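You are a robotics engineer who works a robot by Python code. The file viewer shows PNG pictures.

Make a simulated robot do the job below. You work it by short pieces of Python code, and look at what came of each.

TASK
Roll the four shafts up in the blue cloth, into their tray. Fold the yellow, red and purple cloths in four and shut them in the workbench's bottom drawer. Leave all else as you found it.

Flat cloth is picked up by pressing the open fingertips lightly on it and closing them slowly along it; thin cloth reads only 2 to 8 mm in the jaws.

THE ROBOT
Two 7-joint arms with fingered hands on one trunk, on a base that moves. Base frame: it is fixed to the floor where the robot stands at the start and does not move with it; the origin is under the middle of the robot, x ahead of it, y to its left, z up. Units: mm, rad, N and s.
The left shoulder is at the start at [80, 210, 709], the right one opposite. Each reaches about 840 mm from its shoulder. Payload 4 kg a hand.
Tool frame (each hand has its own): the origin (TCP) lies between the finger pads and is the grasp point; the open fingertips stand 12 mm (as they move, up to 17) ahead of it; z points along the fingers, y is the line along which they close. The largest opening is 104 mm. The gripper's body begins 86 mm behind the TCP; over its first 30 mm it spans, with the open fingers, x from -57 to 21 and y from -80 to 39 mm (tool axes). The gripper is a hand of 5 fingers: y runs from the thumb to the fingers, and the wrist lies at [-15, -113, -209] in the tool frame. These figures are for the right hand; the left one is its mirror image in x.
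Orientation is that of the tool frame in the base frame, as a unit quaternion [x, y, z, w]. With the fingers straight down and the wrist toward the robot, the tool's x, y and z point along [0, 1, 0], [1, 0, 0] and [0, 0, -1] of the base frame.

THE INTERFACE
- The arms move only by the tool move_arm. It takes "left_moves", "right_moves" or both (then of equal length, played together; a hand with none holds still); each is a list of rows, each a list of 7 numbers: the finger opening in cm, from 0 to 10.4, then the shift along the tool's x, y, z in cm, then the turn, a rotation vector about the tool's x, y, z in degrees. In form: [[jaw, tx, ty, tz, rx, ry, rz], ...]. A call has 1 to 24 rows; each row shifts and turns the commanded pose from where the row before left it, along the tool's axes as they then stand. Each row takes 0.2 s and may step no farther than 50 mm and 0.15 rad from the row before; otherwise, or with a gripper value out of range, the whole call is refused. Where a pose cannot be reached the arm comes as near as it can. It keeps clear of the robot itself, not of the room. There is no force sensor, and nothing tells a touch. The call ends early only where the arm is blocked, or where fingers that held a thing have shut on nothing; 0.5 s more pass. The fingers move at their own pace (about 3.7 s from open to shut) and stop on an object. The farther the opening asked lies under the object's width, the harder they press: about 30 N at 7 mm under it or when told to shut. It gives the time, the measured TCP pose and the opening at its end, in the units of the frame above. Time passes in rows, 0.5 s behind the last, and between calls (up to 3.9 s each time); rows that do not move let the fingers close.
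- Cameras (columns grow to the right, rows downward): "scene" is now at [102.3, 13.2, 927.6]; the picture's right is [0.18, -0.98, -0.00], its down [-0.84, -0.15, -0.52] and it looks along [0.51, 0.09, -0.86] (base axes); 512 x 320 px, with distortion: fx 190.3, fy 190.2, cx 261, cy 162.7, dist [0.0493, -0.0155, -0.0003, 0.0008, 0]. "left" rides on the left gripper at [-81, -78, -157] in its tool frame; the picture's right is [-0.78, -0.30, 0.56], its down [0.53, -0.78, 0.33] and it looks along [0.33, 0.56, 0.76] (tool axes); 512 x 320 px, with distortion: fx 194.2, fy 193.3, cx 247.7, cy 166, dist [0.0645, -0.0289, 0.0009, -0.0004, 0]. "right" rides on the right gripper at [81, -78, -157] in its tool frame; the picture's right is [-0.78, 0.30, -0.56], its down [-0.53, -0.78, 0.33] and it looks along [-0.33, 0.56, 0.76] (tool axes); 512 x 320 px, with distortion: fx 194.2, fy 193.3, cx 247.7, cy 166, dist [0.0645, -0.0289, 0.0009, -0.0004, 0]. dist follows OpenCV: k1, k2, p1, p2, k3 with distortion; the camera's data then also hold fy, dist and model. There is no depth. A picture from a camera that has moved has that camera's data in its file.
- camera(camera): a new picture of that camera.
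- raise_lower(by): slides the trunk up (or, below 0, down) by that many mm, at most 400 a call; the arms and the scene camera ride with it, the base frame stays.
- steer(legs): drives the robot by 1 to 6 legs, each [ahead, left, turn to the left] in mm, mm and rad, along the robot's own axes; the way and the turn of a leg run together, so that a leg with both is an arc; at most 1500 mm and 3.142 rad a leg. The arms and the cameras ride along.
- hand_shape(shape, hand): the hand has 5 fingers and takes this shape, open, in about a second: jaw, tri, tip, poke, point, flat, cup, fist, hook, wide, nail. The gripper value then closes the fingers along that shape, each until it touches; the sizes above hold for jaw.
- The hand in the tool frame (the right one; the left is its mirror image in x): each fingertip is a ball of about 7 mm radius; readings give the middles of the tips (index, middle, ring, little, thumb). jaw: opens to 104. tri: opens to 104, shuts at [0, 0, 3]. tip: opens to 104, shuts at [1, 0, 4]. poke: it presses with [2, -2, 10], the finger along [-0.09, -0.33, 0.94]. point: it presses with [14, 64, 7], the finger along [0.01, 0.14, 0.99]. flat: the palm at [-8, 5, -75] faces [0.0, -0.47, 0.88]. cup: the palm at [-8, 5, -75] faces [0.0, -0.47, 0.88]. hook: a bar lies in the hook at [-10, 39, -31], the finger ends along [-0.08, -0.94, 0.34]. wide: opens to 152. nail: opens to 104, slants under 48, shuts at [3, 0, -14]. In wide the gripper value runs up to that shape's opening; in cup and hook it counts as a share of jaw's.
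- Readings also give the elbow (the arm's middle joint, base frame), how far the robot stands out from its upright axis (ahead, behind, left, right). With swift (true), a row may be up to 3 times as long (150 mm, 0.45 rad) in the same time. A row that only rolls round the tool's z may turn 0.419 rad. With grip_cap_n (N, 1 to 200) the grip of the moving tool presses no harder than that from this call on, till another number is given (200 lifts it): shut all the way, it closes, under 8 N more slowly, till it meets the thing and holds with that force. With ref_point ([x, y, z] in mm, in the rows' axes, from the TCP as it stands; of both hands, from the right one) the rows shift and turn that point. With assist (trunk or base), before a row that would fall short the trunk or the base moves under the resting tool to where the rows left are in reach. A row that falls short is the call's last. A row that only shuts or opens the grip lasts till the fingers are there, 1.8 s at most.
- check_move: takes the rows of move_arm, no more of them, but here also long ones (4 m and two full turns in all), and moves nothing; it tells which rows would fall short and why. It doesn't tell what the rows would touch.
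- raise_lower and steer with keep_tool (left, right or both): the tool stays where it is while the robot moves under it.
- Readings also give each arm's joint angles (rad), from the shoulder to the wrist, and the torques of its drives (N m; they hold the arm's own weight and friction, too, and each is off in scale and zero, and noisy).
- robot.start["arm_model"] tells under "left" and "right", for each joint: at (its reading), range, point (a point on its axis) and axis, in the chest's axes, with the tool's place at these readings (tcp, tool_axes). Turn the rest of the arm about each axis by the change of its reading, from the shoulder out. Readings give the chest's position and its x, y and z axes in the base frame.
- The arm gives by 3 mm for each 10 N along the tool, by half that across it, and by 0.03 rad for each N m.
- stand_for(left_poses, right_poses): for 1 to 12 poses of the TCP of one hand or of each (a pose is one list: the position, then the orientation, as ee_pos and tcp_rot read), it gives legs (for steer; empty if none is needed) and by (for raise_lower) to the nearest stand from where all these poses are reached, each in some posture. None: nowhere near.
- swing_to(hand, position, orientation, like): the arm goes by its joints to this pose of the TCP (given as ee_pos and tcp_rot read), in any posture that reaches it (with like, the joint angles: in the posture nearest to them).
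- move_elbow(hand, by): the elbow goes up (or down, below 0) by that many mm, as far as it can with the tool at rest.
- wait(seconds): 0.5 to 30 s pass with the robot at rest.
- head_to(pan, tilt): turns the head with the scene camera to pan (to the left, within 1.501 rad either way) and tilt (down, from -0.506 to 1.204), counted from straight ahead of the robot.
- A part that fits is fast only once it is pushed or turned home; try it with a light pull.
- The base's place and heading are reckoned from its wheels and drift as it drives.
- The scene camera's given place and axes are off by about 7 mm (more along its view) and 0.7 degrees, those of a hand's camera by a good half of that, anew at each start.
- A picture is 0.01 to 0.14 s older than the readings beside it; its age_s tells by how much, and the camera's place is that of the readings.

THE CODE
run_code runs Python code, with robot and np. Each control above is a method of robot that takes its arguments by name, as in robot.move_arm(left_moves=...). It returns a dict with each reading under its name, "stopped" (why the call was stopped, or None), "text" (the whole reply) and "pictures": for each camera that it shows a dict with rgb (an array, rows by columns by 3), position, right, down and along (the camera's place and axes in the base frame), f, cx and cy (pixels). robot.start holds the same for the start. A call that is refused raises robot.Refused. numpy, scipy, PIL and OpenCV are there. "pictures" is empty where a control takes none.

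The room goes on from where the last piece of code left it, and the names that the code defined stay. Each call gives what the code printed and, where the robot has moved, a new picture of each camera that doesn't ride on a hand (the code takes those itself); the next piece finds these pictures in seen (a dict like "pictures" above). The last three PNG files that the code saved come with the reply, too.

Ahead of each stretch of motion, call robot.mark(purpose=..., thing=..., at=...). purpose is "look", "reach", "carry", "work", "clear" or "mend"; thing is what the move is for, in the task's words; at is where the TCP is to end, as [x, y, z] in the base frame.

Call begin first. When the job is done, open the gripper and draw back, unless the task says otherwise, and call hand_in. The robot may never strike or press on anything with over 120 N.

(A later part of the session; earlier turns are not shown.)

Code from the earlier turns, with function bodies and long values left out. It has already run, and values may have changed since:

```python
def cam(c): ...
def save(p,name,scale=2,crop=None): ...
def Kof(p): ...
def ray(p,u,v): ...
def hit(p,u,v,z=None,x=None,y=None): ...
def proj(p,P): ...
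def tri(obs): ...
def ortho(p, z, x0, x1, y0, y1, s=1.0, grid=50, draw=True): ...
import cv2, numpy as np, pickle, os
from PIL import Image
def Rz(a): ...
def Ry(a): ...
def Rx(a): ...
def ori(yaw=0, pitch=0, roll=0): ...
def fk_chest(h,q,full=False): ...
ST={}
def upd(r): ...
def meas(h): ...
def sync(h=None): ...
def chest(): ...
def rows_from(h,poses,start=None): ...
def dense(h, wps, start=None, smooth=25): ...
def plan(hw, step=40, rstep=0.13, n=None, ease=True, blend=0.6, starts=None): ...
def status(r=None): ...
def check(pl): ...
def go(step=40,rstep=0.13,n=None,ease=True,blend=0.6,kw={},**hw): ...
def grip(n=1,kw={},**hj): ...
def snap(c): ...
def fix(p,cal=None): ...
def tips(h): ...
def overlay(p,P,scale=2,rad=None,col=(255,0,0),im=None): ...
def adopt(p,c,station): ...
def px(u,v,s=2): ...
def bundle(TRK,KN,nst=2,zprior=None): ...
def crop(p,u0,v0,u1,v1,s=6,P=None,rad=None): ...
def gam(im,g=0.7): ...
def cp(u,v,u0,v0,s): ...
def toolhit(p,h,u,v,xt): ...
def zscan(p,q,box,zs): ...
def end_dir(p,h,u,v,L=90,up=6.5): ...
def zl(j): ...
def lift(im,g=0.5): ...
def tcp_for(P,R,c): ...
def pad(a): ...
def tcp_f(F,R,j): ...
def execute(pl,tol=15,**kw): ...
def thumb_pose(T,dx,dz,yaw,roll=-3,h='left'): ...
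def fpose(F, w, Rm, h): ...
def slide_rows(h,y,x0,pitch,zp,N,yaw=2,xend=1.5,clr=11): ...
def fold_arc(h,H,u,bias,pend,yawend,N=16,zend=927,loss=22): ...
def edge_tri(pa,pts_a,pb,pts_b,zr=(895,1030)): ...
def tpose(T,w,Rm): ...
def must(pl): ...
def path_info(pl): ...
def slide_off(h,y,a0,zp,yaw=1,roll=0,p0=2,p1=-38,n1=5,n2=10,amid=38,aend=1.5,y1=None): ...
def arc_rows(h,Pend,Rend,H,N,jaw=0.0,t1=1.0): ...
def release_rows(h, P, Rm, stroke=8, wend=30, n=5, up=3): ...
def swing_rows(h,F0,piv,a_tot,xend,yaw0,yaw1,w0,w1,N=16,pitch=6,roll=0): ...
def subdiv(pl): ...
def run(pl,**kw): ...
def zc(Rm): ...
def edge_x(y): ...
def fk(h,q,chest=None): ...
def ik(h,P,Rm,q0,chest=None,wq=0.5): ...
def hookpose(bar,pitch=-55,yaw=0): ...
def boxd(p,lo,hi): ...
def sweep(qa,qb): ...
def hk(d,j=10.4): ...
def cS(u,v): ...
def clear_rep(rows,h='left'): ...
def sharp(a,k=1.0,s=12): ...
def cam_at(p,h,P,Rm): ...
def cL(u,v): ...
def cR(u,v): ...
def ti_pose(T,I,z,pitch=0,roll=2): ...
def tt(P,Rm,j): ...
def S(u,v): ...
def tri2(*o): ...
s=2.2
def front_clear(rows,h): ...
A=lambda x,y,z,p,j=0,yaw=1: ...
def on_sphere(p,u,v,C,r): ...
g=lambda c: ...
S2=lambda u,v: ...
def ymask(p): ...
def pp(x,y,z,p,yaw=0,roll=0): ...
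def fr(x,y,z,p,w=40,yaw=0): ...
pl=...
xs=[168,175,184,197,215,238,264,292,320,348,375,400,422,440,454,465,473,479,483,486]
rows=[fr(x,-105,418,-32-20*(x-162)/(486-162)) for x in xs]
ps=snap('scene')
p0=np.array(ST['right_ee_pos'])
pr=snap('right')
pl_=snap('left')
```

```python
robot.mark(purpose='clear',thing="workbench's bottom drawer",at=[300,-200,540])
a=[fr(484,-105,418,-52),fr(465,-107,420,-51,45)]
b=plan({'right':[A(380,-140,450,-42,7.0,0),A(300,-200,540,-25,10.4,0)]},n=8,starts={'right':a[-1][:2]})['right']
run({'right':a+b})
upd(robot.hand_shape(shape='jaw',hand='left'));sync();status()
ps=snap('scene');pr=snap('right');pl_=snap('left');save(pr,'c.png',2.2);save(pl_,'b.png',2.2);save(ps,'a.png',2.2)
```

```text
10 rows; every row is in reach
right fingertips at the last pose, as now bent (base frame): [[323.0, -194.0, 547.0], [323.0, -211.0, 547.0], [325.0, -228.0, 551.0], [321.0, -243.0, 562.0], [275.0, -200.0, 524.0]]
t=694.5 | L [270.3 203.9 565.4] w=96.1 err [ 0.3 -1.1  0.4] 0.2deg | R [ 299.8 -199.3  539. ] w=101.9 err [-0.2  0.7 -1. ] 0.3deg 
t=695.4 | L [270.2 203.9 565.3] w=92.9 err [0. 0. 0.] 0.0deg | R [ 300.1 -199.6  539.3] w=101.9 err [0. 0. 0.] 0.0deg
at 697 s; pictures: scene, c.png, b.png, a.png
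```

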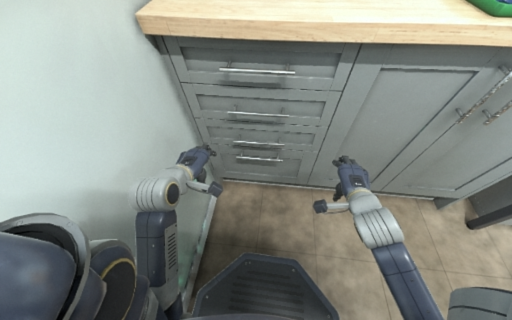

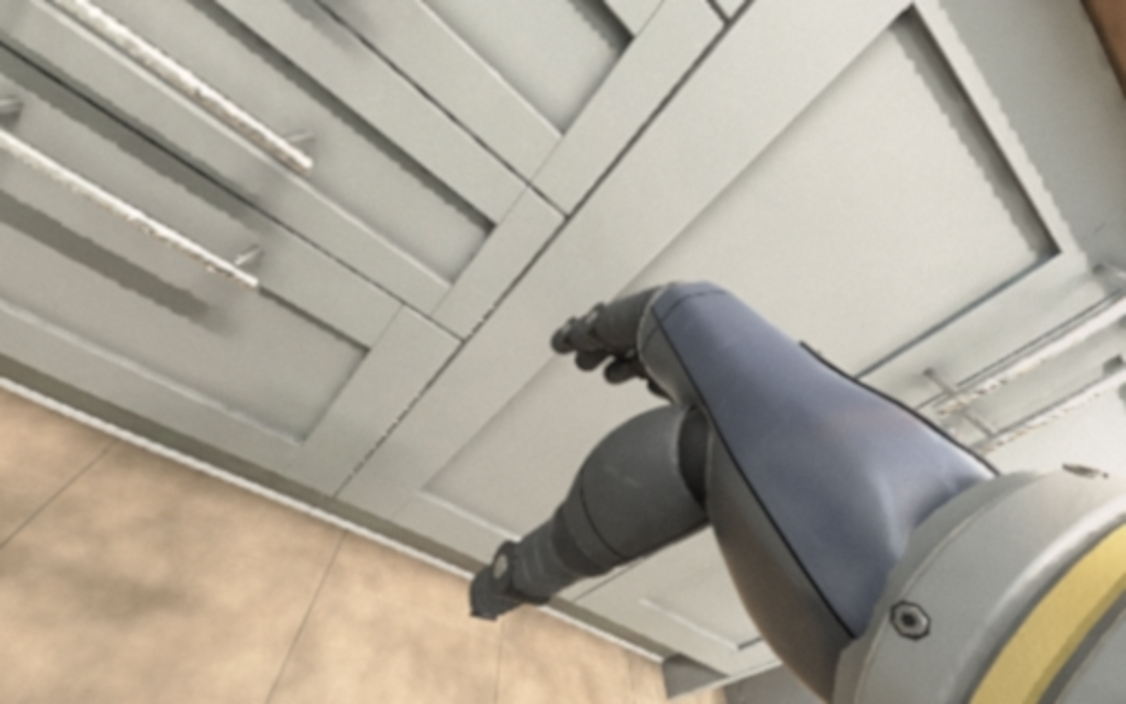

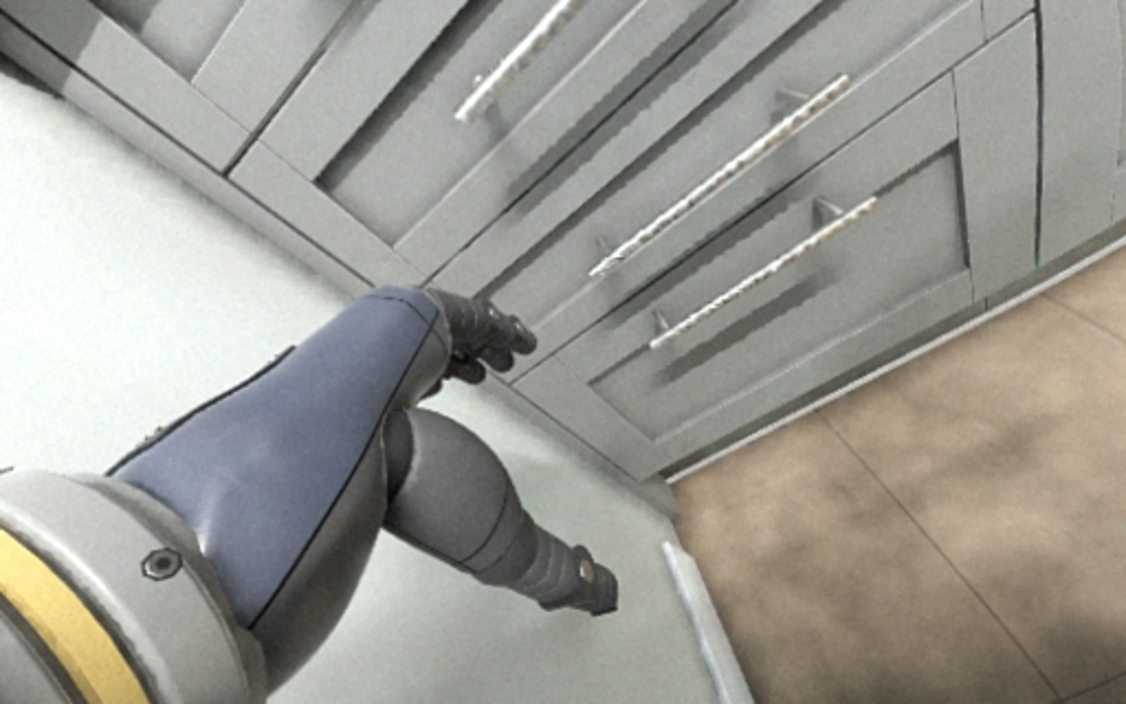

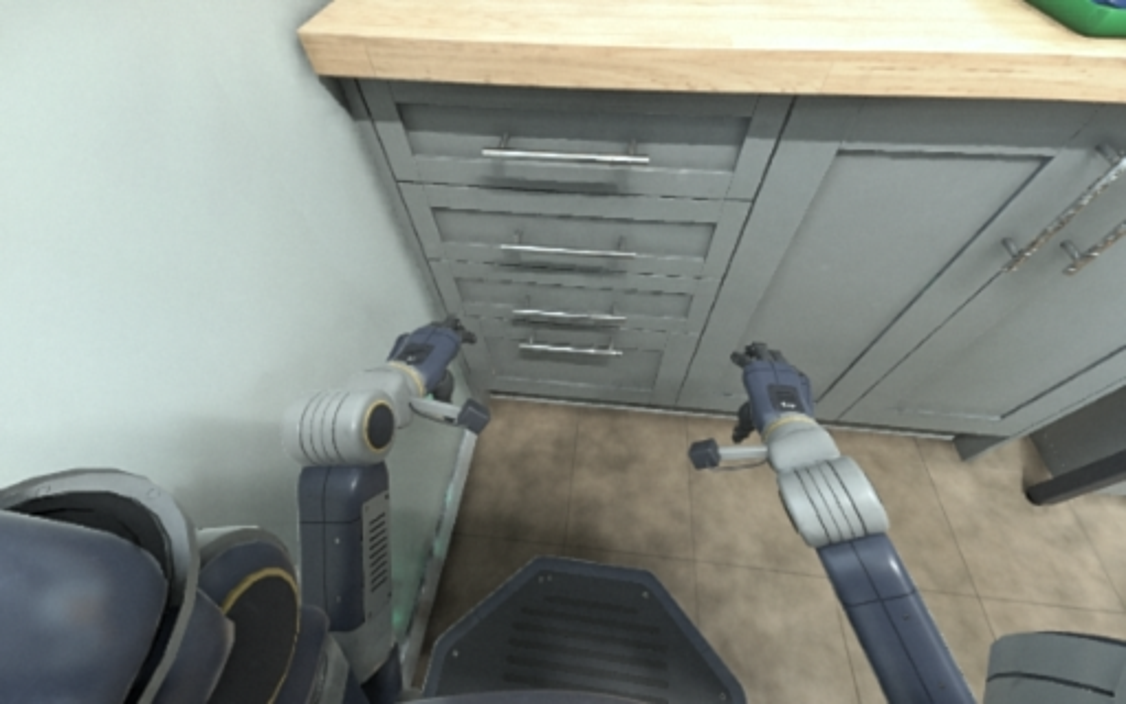

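```python
print(tri([(pl_,876/s,201/s),(pr,256/s,284/s)]),tri([(pl_,848/s,79/s),(pr,310/s,166/s)]))
robot.mark(purpose='look',thing='blue roll in its tray',at=[300,-200,539])
upd(robot.head_to(pan=-0.35,tilt=0.45));ps=snap('scene');save(ps,'a.png',2.2)
```

```text
(array([451.401, -29.447, 408.595]), array([0.3, 0.3])) (array([451.054, -29.495, 511.485]), array([0.2, 0.2]))
at 700 s; pictures: scene, a.png
```

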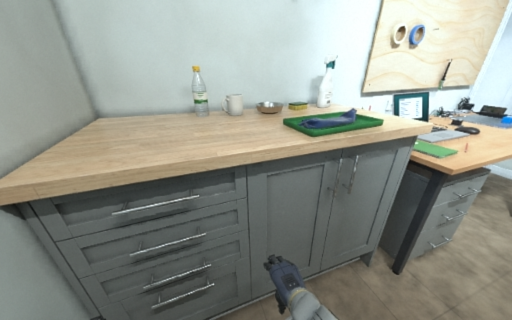

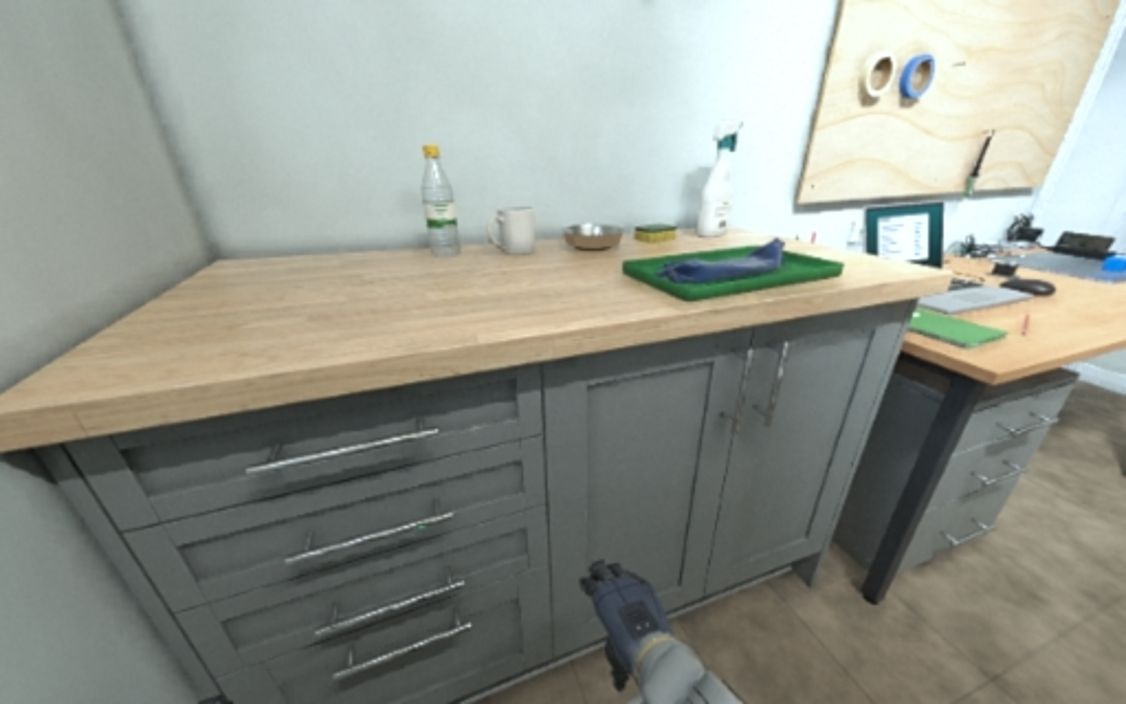

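Request:
hand_in()

```text
Handed in.
```

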